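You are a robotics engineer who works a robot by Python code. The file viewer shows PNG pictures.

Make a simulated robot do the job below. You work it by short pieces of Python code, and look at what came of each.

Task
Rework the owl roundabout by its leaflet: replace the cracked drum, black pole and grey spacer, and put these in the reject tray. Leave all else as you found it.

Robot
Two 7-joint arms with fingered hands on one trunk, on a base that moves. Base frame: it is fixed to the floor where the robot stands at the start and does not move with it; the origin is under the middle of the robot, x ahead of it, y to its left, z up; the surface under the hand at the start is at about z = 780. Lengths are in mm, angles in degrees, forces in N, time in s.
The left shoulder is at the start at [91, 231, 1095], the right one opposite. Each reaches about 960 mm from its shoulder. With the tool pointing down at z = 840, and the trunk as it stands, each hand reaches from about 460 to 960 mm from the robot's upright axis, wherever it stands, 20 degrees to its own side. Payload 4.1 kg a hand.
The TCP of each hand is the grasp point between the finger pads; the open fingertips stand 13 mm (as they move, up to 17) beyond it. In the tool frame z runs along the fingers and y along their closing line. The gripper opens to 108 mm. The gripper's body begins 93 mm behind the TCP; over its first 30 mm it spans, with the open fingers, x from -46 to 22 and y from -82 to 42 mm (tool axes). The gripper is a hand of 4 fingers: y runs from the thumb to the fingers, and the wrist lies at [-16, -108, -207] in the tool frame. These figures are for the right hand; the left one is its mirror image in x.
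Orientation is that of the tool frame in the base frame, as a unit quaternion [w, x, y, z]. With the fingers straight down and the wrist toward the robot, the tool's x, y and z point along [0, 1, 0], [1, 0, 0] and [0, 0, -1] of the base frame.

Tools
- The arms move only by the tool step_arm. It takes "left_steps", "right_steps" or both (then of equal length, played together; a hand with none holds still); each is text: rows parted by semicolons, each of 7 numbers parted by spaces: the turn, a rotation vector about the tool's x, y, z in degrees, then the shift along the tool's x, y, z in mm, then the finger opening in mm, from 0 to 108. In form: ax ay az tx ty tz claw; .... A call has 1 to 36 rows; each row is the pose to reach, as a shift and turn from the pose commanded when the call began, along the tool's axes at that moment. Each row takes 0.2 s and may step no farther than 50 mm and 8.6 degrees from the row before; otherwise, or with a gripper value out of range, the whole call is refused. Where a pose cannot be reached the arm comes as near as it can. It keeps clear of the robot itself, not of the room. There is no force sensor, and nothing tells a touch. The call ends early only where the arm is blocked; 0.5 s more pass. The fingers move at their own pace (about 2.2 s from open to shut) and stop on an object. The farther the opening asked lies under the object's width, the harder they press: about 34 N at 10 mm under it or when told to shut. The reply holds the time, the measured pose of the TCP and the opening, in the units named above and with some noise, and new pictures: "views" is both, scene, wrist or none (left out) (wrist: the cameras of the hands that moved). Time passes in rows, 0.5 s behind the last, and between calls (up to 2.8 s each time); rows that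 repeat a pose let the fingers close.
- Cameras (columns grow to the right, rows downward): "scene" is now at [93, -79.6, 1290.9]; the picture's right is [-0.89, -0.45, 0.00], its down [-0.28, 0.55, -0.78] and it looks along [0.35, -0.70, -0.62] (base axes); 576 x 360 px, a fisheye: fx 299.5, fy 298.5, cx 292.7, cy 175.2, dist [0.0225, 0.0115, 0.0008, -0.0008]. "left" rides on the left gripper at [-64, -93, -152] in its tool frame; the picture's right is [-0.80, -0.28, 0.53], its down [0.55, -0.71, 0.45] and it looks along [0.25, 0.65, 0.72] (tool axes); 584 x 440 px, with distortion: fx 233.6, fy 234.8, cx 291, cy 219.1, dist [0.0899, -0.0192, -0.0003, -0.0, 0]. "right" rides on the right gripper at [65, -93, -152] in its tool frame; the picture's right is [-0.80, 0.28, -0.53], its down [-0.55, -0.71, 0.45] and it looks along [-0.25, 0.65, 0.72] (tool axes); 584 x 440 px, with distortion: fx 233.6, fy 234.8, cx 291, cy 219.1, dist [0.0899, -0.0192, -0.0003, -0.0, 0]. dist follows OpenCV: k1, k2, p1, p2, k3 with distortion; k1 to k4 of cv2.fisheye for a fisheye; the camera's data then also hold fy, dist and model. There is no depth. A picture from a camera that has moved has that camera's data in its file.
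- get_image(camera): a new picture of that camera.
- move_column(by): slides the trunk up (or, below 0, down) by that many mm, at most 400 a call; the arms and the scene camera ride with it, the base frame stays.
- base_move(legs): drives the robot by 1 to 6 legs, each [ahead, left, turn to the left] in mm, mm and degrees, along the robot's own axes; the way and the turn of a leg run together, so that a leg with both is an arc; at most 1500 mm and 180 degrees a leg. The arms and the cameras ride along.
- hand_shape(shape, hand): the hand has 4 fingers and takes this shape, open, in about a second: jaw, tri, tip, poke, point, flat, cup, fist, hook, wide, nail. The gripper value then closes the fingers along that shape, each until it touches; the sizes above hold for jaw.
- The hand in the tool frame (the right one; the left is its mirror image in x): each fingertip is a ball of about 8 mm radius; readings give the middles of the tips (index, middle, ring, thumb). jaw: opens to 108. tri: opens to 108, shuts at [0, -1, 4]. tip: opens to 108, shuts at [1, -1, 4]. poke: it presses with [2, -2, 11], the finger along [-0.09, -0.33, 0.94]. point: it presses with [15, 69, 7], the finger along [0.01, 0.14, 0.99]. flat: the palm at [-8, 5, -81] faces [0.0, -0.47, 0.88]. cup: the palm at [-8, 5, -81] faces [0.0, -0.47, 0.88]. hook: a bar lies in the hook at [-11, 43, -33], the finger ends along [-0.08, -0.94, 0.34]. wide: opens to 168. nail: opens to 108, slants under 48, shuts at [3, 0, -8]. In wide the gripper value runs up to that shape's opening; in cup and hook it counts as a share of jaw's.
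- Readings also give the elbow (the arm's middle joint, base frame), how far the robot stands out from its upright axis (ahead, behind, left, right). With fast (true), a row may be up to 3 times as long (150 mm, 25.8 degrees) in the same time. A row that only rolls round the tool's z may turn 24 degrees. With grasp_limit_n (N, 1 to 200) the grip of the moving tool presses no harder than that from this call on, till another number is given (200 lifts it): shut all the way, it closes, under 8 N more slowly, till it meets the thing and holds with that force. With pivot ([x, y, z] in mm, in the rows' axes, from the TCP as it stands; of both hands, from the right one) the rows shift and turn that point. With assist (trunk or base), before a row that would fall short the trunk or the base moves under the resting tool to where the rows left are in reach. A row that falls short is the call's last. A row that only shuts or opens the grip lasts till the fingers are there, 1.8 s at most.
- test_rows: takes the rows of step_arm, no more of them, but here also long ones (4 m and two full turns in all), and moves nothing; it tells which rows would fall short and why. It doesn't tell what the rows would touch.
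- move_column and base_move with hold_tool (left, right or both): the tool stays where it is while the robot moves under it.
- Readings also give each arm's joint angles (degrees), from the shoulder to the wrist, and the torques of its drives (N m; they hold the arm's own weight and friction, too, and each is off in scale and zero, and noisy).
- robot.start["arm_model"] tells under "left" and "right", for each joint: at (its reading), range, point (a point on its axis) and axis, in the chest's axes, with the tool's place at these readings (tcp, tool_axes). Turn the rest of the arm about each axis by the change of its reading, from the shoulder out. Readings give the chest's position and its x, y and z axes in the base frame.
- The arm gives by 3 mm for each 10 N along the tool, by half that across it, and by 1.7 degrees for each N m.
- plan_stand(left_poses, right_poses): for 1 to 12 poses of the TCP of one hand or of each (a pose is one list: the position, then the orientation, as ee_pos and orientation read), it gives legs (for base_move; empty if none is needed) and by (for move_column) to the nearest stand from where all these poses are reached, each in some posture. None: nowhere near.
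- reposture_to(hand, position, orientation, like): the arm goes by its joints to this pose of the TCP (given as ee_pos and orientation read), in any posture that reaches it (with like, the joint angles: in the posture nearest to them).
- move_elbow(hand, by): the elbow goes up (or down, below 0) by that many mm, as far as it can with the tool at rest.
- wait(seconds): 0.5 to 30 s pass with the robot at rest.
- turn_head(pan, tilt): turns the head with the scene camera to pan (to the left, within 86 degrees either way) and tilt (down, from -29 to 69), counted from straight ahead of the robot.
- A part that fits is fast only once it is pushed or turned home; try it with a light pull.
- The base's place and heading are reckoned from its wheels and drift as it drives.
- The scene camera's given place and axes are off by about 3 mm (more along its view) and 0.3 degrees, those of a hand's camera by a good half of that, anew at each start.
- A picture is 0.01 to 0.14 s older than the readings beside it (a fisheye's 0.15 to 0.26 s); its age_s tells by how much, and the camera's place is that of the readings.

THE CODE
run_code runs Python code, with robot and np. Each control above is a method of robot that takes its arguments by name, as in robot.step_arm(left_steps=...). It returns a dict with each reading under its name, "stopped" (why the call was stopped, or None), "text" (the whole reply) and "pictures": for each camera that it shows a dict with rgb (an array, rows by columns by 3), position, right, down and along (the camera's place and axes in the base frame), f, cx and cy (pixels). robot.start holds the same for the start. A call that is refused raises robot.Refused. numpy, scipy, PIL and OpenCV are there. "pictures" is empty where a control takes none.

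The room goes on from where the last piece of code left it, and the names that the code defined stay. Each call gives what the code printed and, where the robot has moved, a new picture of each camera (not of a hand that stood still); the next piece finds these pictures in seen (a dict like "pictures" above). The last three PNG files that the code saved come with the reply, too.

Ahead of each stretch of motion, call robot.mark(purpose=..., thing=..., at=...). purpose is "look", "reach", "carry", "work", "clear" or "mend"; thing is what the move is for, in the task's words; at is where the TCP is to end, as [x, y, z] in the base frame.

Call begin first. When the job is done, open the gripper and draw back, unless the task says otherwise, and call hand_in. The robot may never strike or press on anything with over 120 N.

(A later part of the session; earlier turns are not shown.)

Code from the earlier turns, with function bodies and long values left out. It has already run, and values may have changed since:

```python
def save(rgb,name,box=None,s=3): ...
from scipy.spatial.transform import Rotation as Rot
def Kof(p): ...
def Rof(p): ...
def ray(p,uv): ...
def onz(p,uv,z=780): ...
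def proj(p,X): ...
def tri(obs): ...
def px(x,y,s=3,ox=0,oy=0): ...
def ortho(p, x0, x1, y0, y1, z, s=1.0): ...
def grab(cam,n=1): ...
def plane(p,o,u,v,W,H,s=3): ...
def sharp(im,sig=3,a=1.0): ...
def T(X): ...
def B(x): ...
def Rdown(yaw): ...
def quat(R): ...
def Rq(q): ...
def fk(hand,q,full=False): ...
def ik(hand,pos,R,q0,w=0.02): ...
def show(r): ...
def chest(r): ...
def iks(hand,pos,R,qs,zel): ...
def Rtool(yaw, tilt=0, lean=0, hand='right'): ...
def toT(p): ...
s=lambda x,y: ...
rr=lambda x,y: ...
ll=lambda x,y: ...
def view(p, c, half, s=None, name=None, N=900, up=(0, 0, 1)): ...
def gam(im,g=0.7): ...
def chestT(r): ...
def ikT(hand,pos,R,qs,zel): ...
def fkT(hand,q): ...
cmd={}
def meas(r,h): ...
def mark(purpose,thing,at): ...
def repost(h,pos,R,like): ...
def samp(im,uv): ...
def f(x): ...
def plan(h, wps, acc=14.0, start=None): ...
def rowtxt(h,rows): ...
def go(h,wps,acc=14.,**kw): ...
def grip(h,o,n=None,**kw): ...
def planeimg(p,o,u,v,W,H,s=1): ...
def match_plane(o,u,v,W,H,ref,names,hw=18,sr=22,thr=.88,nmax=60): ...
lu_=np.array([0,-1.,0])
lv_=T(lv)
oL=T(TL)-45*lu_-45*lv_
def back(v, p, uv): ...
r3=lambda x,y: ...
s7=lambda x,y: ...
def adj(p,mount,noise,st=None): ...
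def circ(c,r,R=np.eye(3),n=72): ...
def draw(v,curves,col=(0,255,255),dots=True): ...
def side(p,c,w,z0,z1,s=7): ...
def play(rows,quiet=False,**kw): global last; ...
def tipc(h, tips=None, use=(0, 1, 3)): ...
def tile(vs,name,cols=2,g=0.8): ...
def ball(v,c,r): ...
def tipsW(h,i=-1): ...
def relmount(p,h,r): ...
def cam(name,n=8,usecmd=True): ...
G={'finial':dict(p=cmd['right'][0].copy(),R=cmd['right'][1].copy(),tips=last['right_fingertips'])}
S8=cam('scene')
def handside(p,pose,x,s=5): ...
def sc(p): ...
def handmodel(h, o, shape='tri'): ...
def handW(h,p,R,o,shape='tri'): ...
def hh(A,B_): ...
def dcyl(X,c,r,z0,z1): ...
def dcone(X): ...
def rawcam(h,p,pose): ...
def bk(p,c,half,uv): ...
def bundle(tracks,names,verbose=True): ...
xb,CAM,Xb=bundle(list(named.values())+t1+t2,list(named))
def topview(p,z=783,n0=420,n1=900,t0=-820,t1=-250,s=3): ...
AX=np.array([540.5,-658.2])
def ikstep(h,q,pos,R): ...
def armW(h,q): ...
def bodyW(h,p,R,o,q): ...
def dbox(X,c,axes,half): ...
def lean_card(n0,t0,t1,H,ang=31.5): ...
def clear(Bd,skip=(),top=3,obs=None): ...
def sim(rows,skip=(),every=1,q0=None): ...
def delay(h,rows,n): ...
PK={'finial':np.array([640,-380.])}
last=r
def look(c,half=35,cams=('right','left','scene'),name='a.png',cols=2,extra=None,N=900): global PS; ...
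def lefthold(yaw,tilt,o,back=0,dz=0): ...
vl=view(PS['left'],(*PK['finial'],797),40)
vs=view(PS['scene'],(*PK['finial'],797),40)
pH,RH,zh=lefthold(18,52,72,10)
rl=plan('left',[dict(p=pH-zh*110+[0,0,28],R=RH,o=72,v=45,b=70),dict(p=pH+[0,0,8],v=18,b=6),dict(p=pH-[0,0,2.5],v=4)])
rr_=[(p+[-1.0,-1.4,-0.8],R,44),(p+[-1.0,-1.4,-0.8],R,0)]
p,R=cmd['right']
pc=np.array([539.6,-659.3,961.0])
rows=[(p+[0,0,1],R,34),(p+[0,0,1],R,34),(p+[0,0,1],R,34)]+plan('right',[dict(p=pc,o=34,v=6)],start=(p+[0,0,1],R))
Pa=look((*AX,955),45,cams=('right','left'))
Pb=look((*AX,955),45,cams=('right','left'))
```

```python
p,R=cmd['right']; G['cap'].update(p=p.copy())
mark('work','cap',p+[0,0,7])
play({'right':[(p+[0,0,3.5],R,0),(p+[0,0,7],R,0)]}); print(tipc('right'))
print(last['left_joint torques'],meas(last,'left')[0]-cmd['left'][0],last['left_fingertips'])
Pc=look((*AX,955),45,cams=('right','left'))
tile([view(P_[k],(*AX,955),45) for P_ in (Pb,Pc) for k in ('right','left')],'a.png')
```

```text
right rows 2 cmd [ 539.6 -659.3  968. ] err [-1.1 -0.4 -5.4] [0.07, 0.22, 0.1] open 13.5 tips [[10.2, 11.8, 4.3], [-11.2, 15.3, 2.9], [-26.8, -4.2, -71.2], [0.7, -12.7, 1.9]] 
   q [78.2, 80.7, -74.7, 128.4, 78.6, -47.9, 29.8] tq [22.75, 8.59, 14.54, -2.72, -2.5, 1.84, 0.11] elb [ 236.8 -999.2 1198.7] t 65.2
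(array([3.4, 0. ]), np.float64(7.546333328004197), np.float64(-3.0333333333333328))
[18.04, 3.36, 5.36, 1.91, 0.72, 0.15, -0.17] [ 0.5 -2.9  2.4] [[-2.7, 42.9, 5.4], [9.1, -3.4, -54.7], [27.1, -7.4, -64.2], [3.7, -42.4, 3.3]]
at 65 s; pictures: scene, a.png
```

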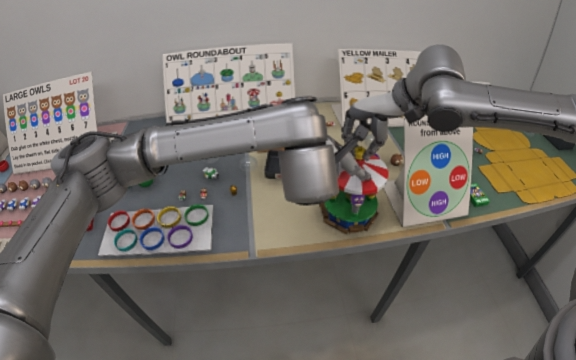

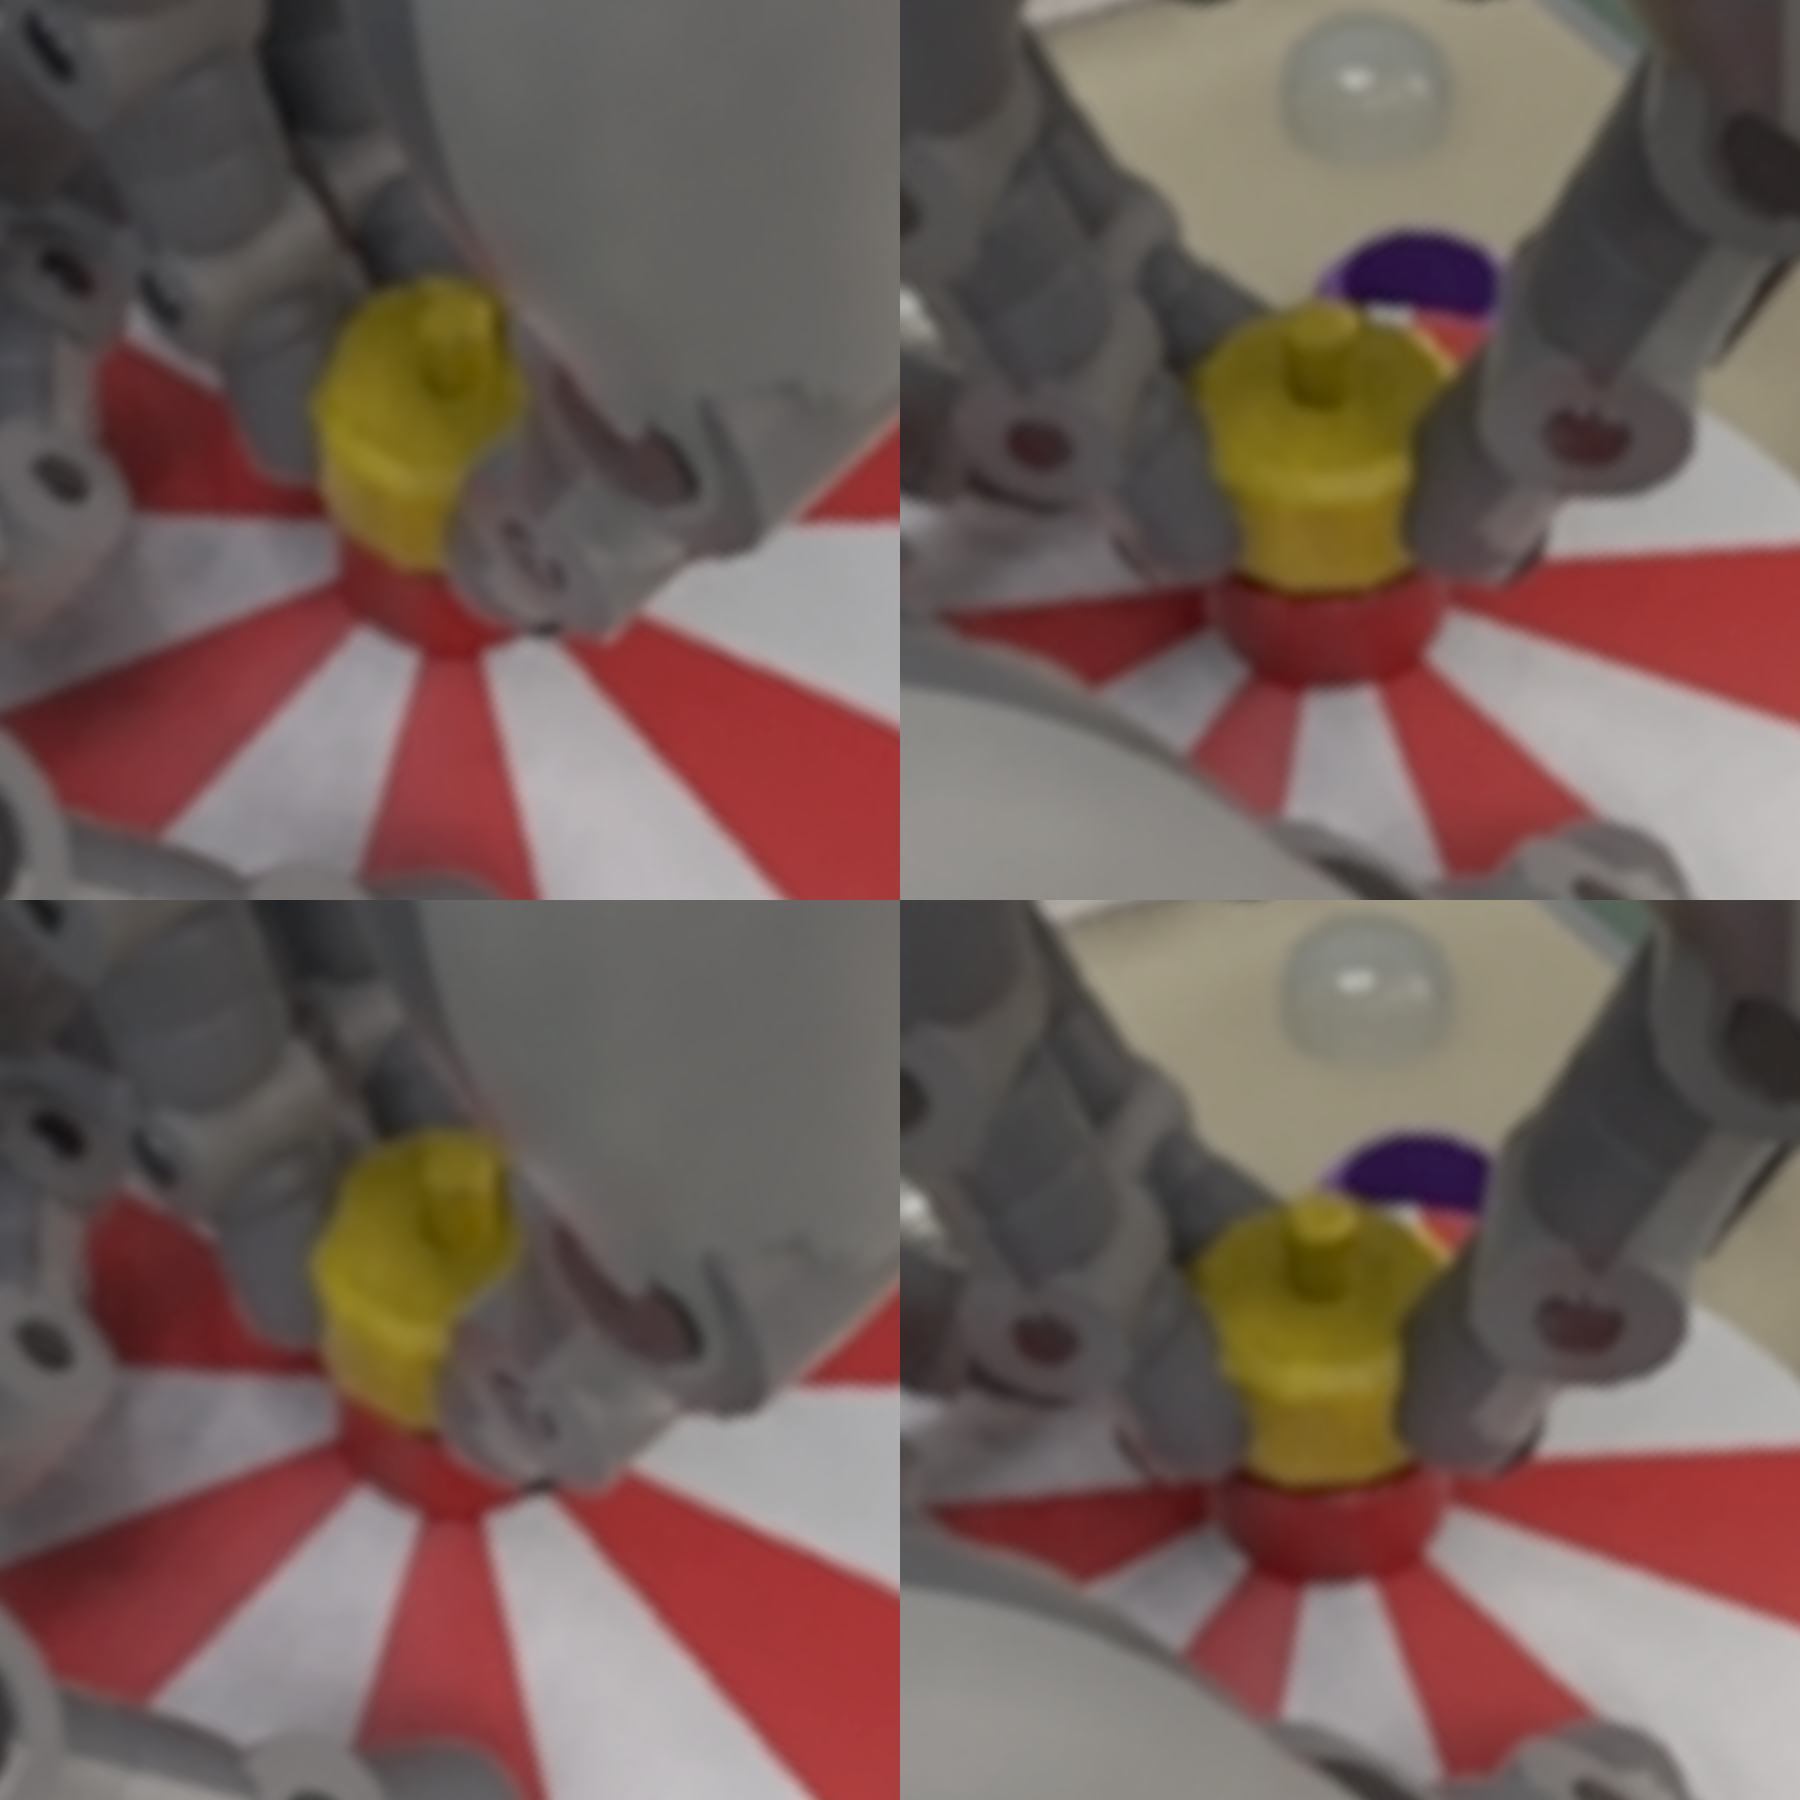

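```python
p,R=cmd['right']; pl,Rl=cmd['left']
mark('work','cap',p+[0,0,4])
play({'right':[(p+[0,0,1.5],R,0),(p+[0,0,4],R,0)],'left':[(pl-[0,0,2],Rl,72),(pl-[0,0,2.5],Rl,72)]}); print(tipc('right'))
Pd=look((*AX,955),45,cams=('right','left'))
tile([view(P_[k],(*AX,955),45) for P_ in (Pc,Pd) for k in ('right','left')],'a.png')
```

```text
right rows 2 cmd [ 539.6 -659.3  972. ] err [ 0.6 -1.5 -6.2] [-0.18, 0.18, -0.0] open 11.0 tips [[10.5, 12.8, 3.8], [-10.3, 15.7, 4.4], [-26.8, -4.2, -71.2], [1.2, -10.4, 1.8]] 
   q [78.4, 80.8, -74.5, 128.4, 78.8, -48.2, 29.8] tq [25.33, 9.64, 17.6, -3.29, -3.07, 2.45, 0.21] elb [ 235.9 -996.1 1200.8] t 66.2
left rows 2 cmd [ 537.3 -647.8  932.6] err [ 0.5 -2.2  4. ] [-0.04, -0.36, 0.2] open 72.1 tips [[-2.7, 42.9, 5.4], [9.5, -3.8, -55.9], [27.1, -7.4, -64.2], [4.7, -42.4, 2.8]] 
   q [78.1, 21.9, -65.7, 104.6, -152.8, 74.3, -42.6] tq [15.45, 2.34, 2.1, 0.02, 1.34, 0.85, -0.45] elb [ 420.4 -185.3 1067.1] t 66.2
(array([3.9, 1.7]), np.float64(6.69123954629632), np.float64(-3.3333333333333335))
at 66 s; pictures: scene, a.png
```

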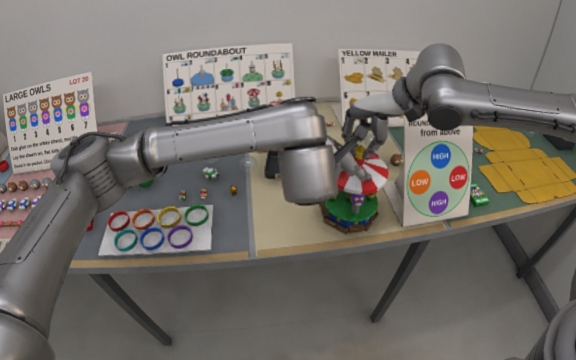

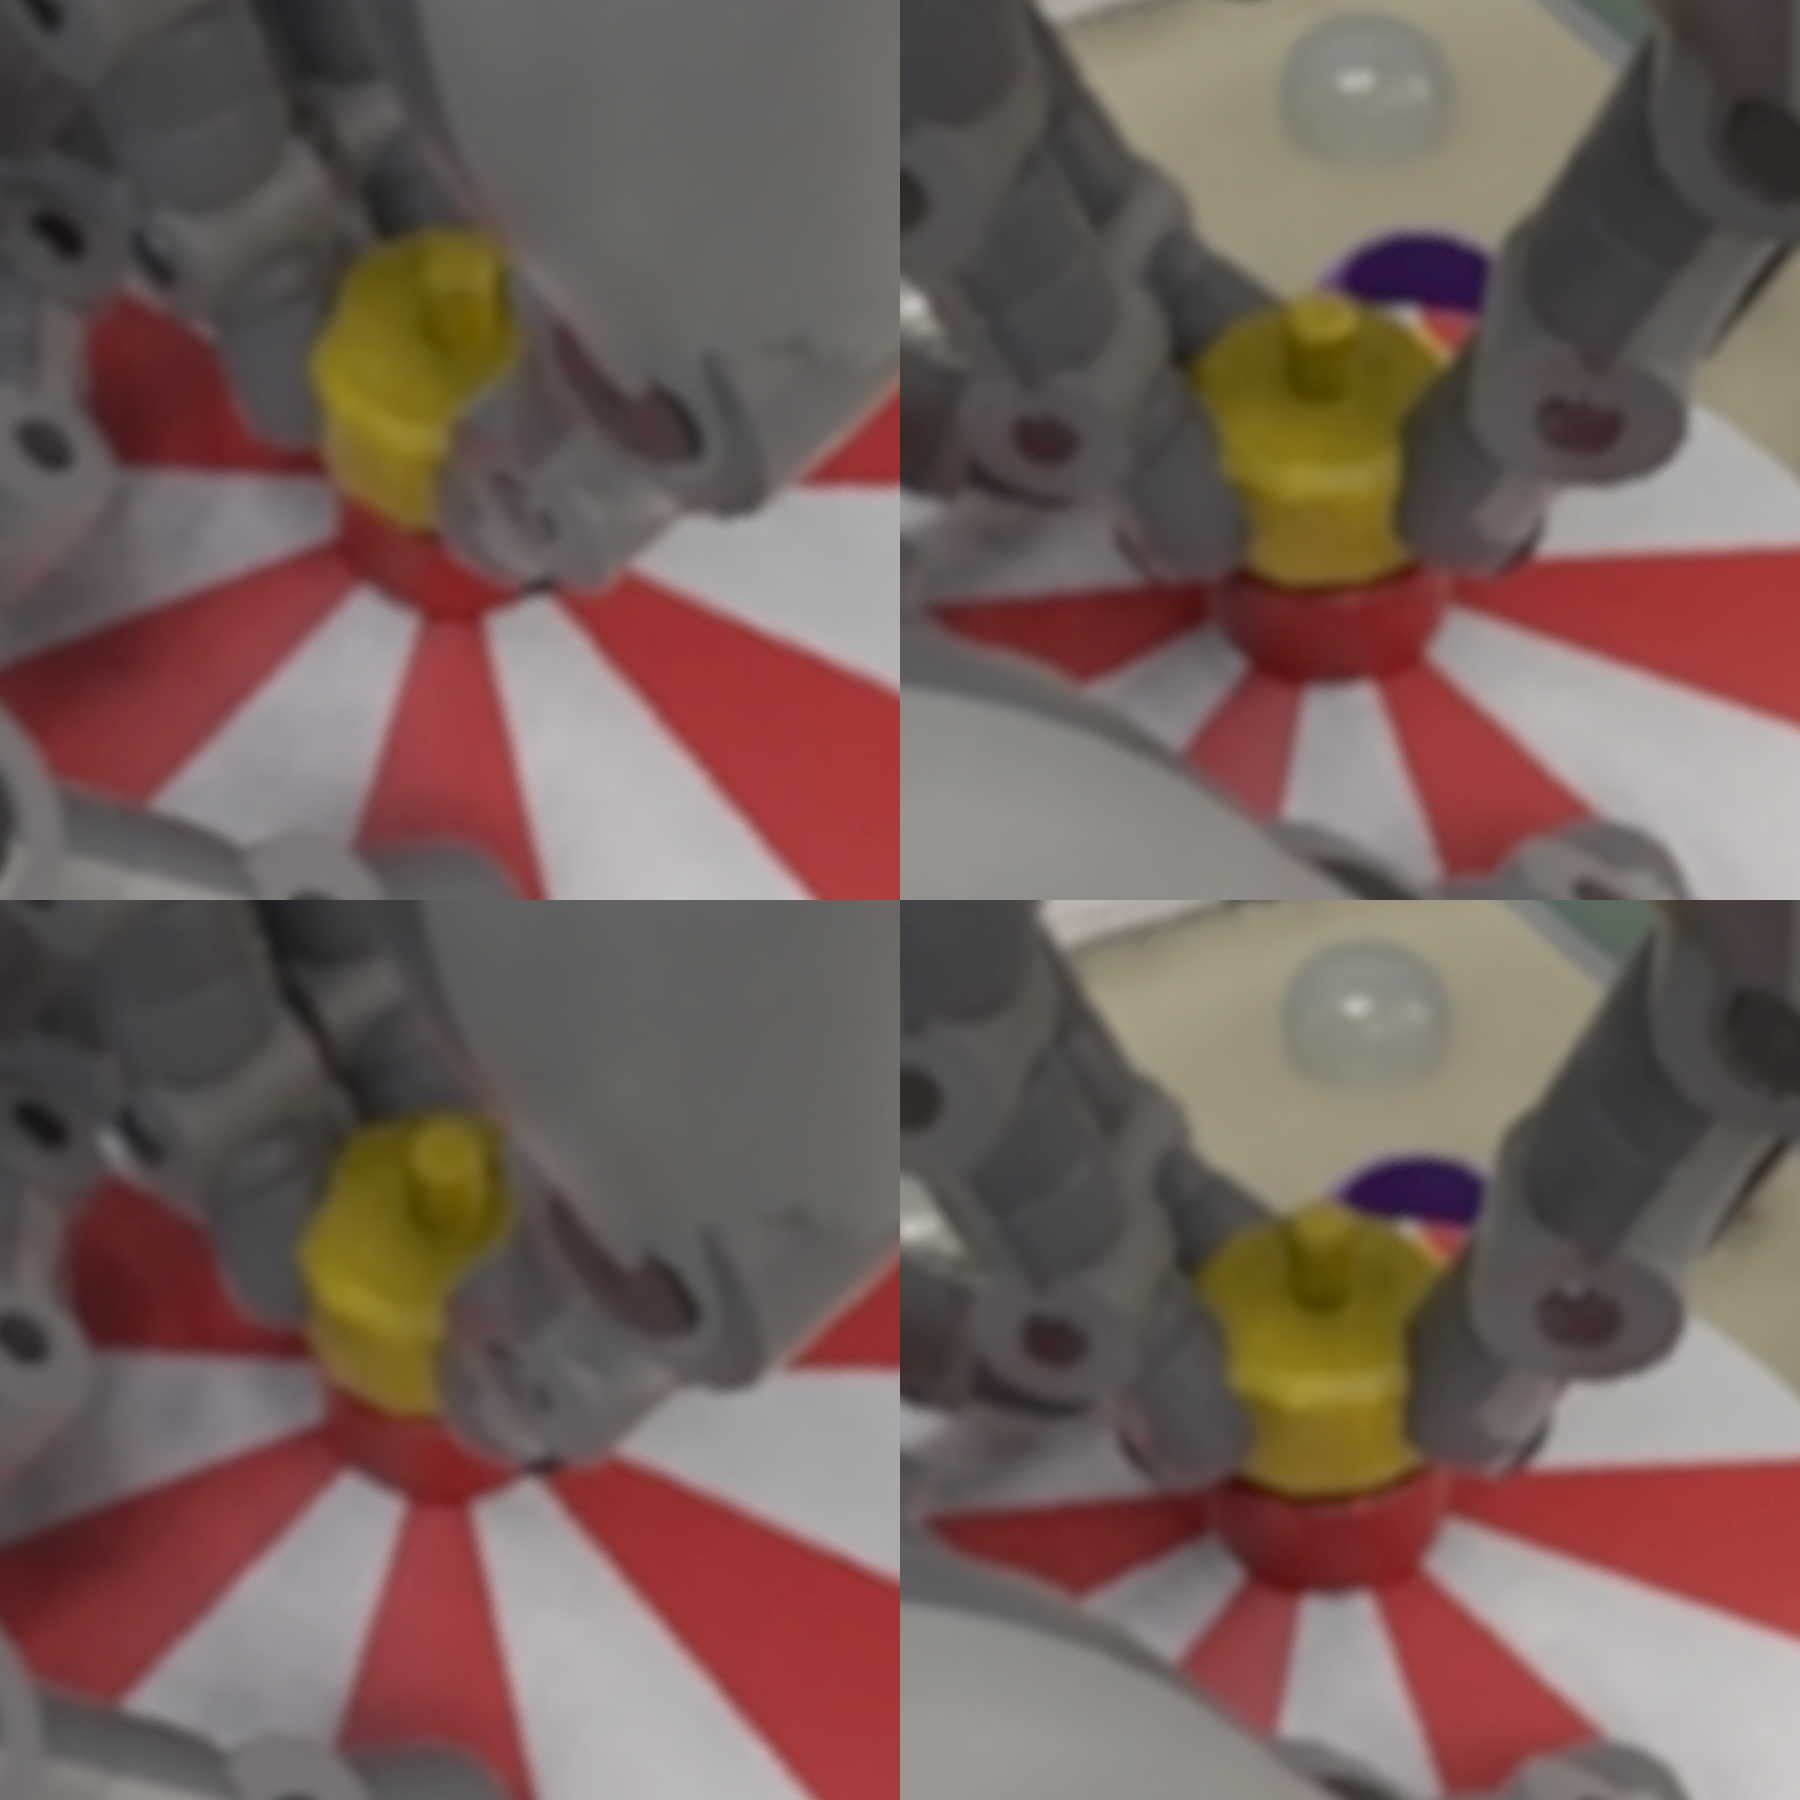

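```python
HL=handW('left',cmd['left'][0]+[0,-2,4],cmd['left'][1],72,'tip')
for y in (20,30,42,50,58,66,75): print(y,hh(handW('right',cmd['right'][0]-[0,0,6],Rtool(y),16),HL))
Lc=cam('left',24)
ims=[sharp(gam(planeimg(p,oL+380*lu_+160*lv_,lu_,lv_,100,100,9),.8),10,1.2) for p in (Lc,CAM['L16'])]
ims+=[sharp(gam(planeimg(p,oL+45*lu_+y*lv_,lu_,lv_,100,100,9),.8),10,1.2) for p,y in ((CAM['R16'],70),(Lc,245))]
tile(ims,'a.png',2,g=1)
```

```text
20 (np.float64(-2.1), 'camera', 'camera')
30 (np.float64(14.6), 'camera', 'camera')
42 (np.float64(17.4), 'indextip', 'middle')
50 (np.float64(16.1), 'indextip', 'middle')
58 (np.float64(15.0), 'indextip', 'middle')
66 (np.float64(14.3), 'indextip', 'middle')
75 (np.float64(13.9), 'indextip', 'middle')
at 66 s; pictures: a.png
```

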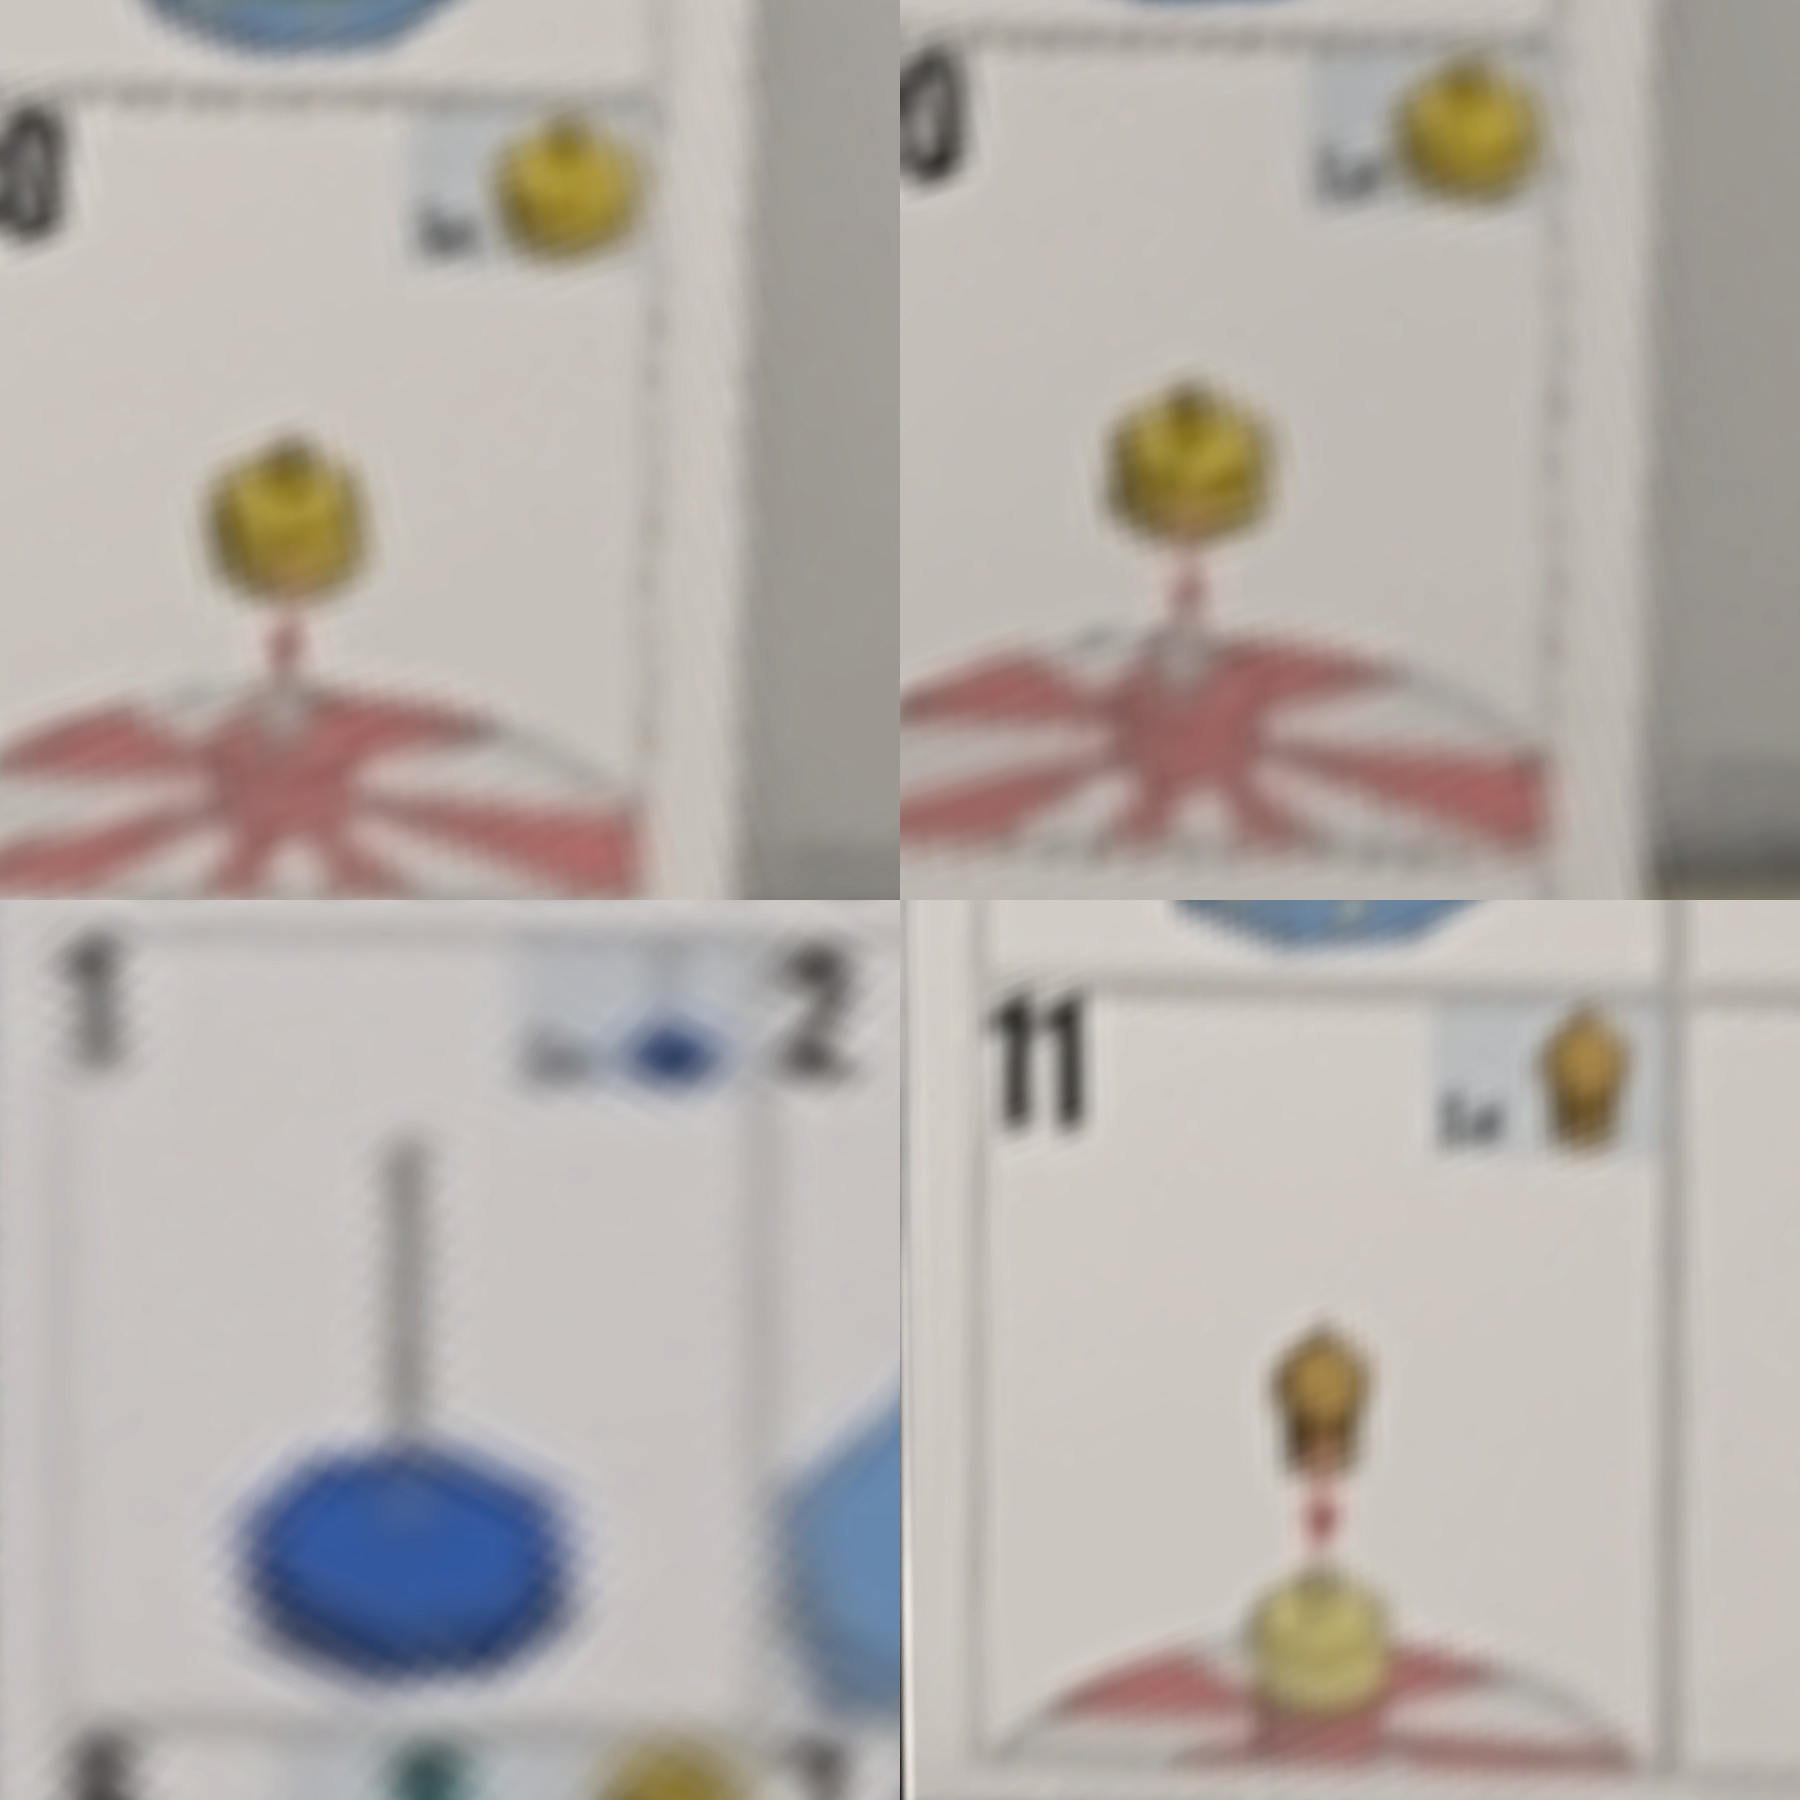

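```python
p,R=cmd['right']
mark('work','cap',p)
def about(p,R,c,deg):
    Qz=Rot.from_euler('z',deg,degrees=True).as_matrix(); c=np.array([c[0],c[1],0.]); return c+Qz@(p-c),Qz@R
rows=[(*about(p,R,AX,a),0) for a in (5,11,18,24)]
play({'right':rows}); print(tipc('right'))
print(last['left_joint torques'],meas(last,'left')[0]-cmd['left'][0],last['left_fingertips'])
Pe=look((*AX,955),45,cams=('right','left'))
tile([view(P_['left'],(*AX,z),w) for z,w in ((955,45),(800,90)) for P_ in (Pd,Pe)],'a.png')
```

```text
right rows 4 cmd [ 540.1 -659.6  972. ] err [-0.4  1.5  2.1] [0.42, -0.39, 0.36] open 4.4 tips [[11.8, 6.7, 2.8], [-10.7, -6.0, -5.3], [-26.8, -4.2, -71.2], [7.3, 14.4, -8.8]] 
   q [79.7, 78.8, -70.8, 118.9, 107.0, -49.7, -12.0] tq [17.01, 6.06, 9.83, -2.32, -1.37, 0.51, 0.02] elb [ 245.3 -987.2 1202.8] t 67.6
(array([3.1, 3.1]), np.float64(5.604474647364102), np.float64(3.766666666666667))
[17.08, 1.81, 3.7, 0.74, 0.69, 0.34, -0.26] [-1.7 -2.4  3.6] [[-2.1, 41.0, 5.2], [9.5, -3.8, -55.9], [27.1, -7.4, -64.2], [3.7, -41.0, 2.3]]
at 70 s; pictures: scene, right, left, a.png
```

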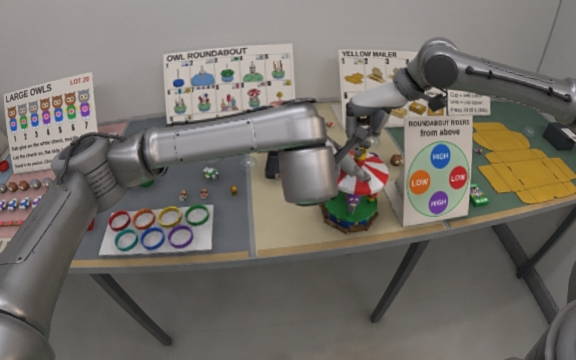

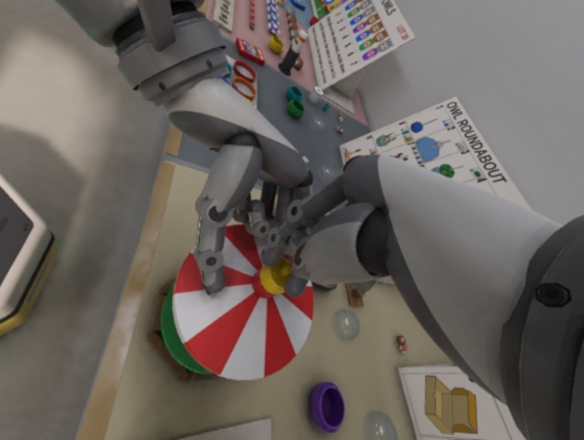

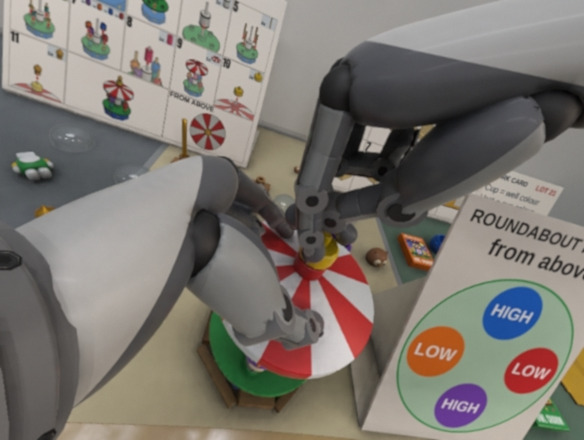

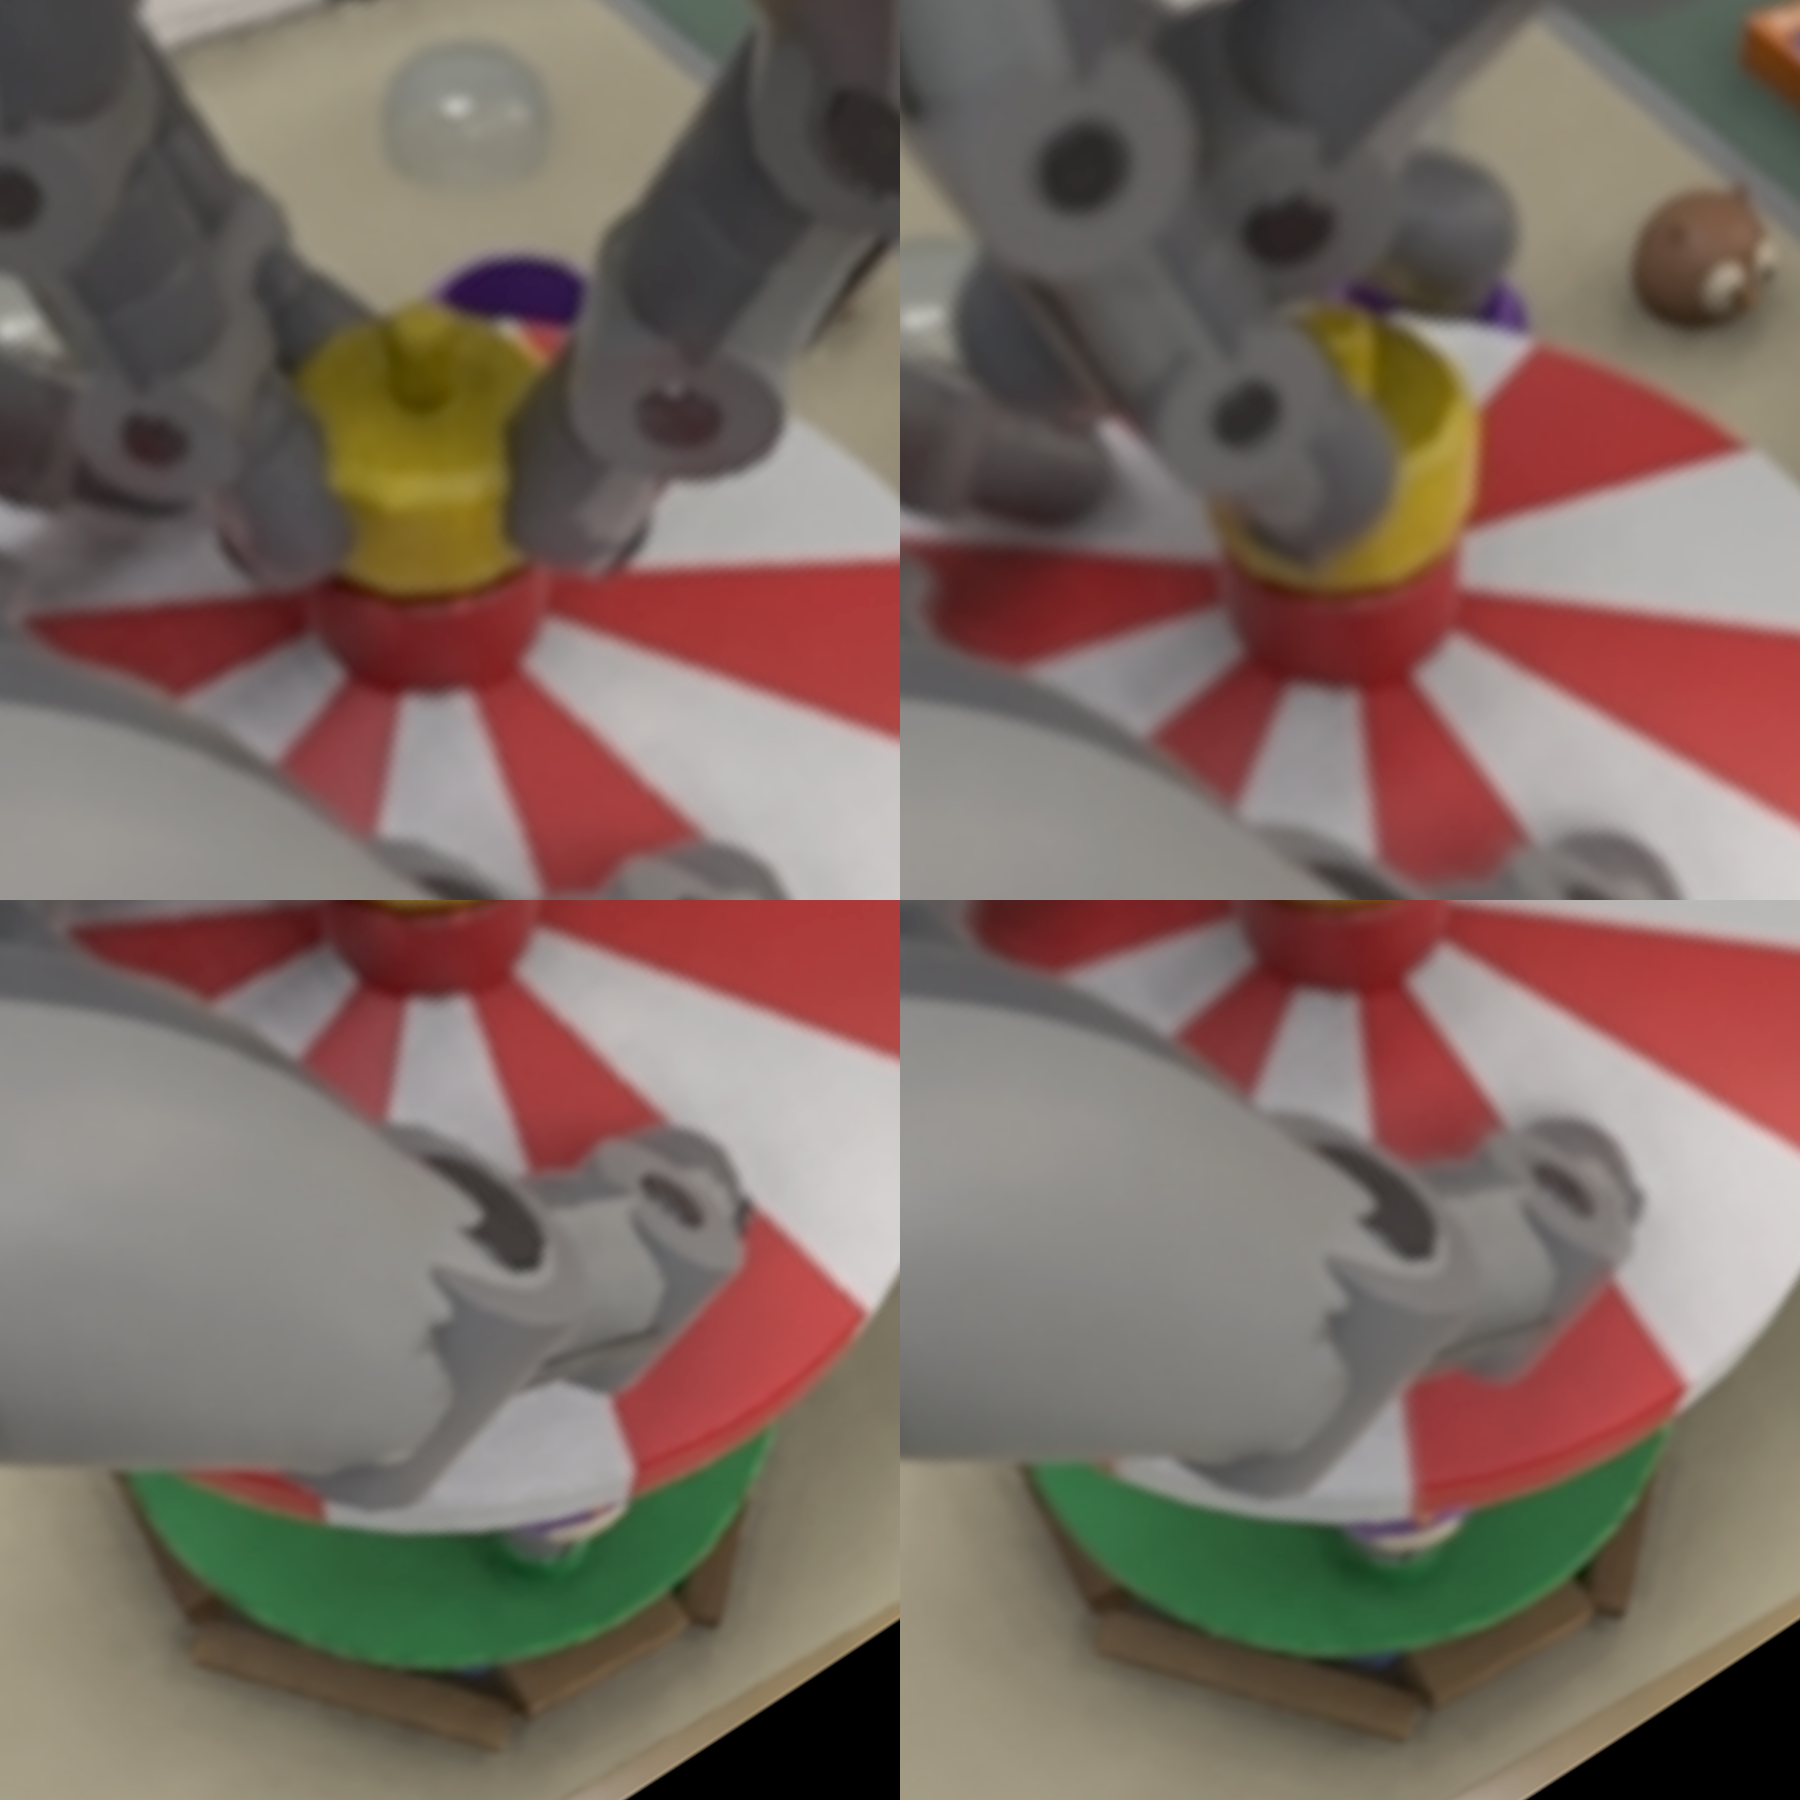

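```python
p,R=cmd['right']; pl,Rl=cmd['left']
mark('mend','cap',(540,-659,975))
rows=[(p+[0,0,2],R,34),(p+[0,0,4],R,34),(p+[0,0,5],R,34)]+plan('right',[dict(p=(540,-659,977),R=Rtool(42),o=34,v=35)],start=(p+[0,0,5],R))
play({'right':rows,'left':[(pl+[0,0,2],Rl,72)]})
Pf=look((*AX,955),45)
tile([view(Pa['left'],(*AX,958),30),view(Pf['left'],(*AX,958),30),view(sc(S8),(*AX,820),90),view(Pf['scene'],(*AX,820),90)],'a.png')
```

```text
right rows 10 cmd [ 540. -659.  977.] err [-0.6  1.3 -0.4] [0.25, 0.04, -0.16] open 35.0 tips [[9.7, 24.9, 4.2], [-10.4, 24.6, 4.1], [-26.6, -8.1, -59.7], [-1.6, -25.4, 2.3]] 
   q [81.8, 81.2, -76.7, 128.0, 81.0, -47.6, 29.4] tq [16.41, 5.84, 9.65, -2.52, -1.4, 0.51, 0.05] elb [ 232.9 -995.1 1211.1] t 72.5
left rows 10 cmd [ 537.3 -647.8  934.6] err [ 0.1 -3.   2.4] [0.2, -0.15, 0.3] open 71.0 tips [[-1.2, 42.8, 4.1], [8.8, -3.2, -53.0], [28.2, -7.0, -61.5], [4.5, -41.6, 2.8]] 
   q [78.2, 21.9, -65.8, 104.4, -152.4, 74.3, -42.9] tq [18.67, 3.49, 6.62, 1.69, 0.26, 0.1, -0.08] elb [ 420.7 -184.3 1067.9] t 72.5
at 76 s; pictures: scene, right, left, a.png
```

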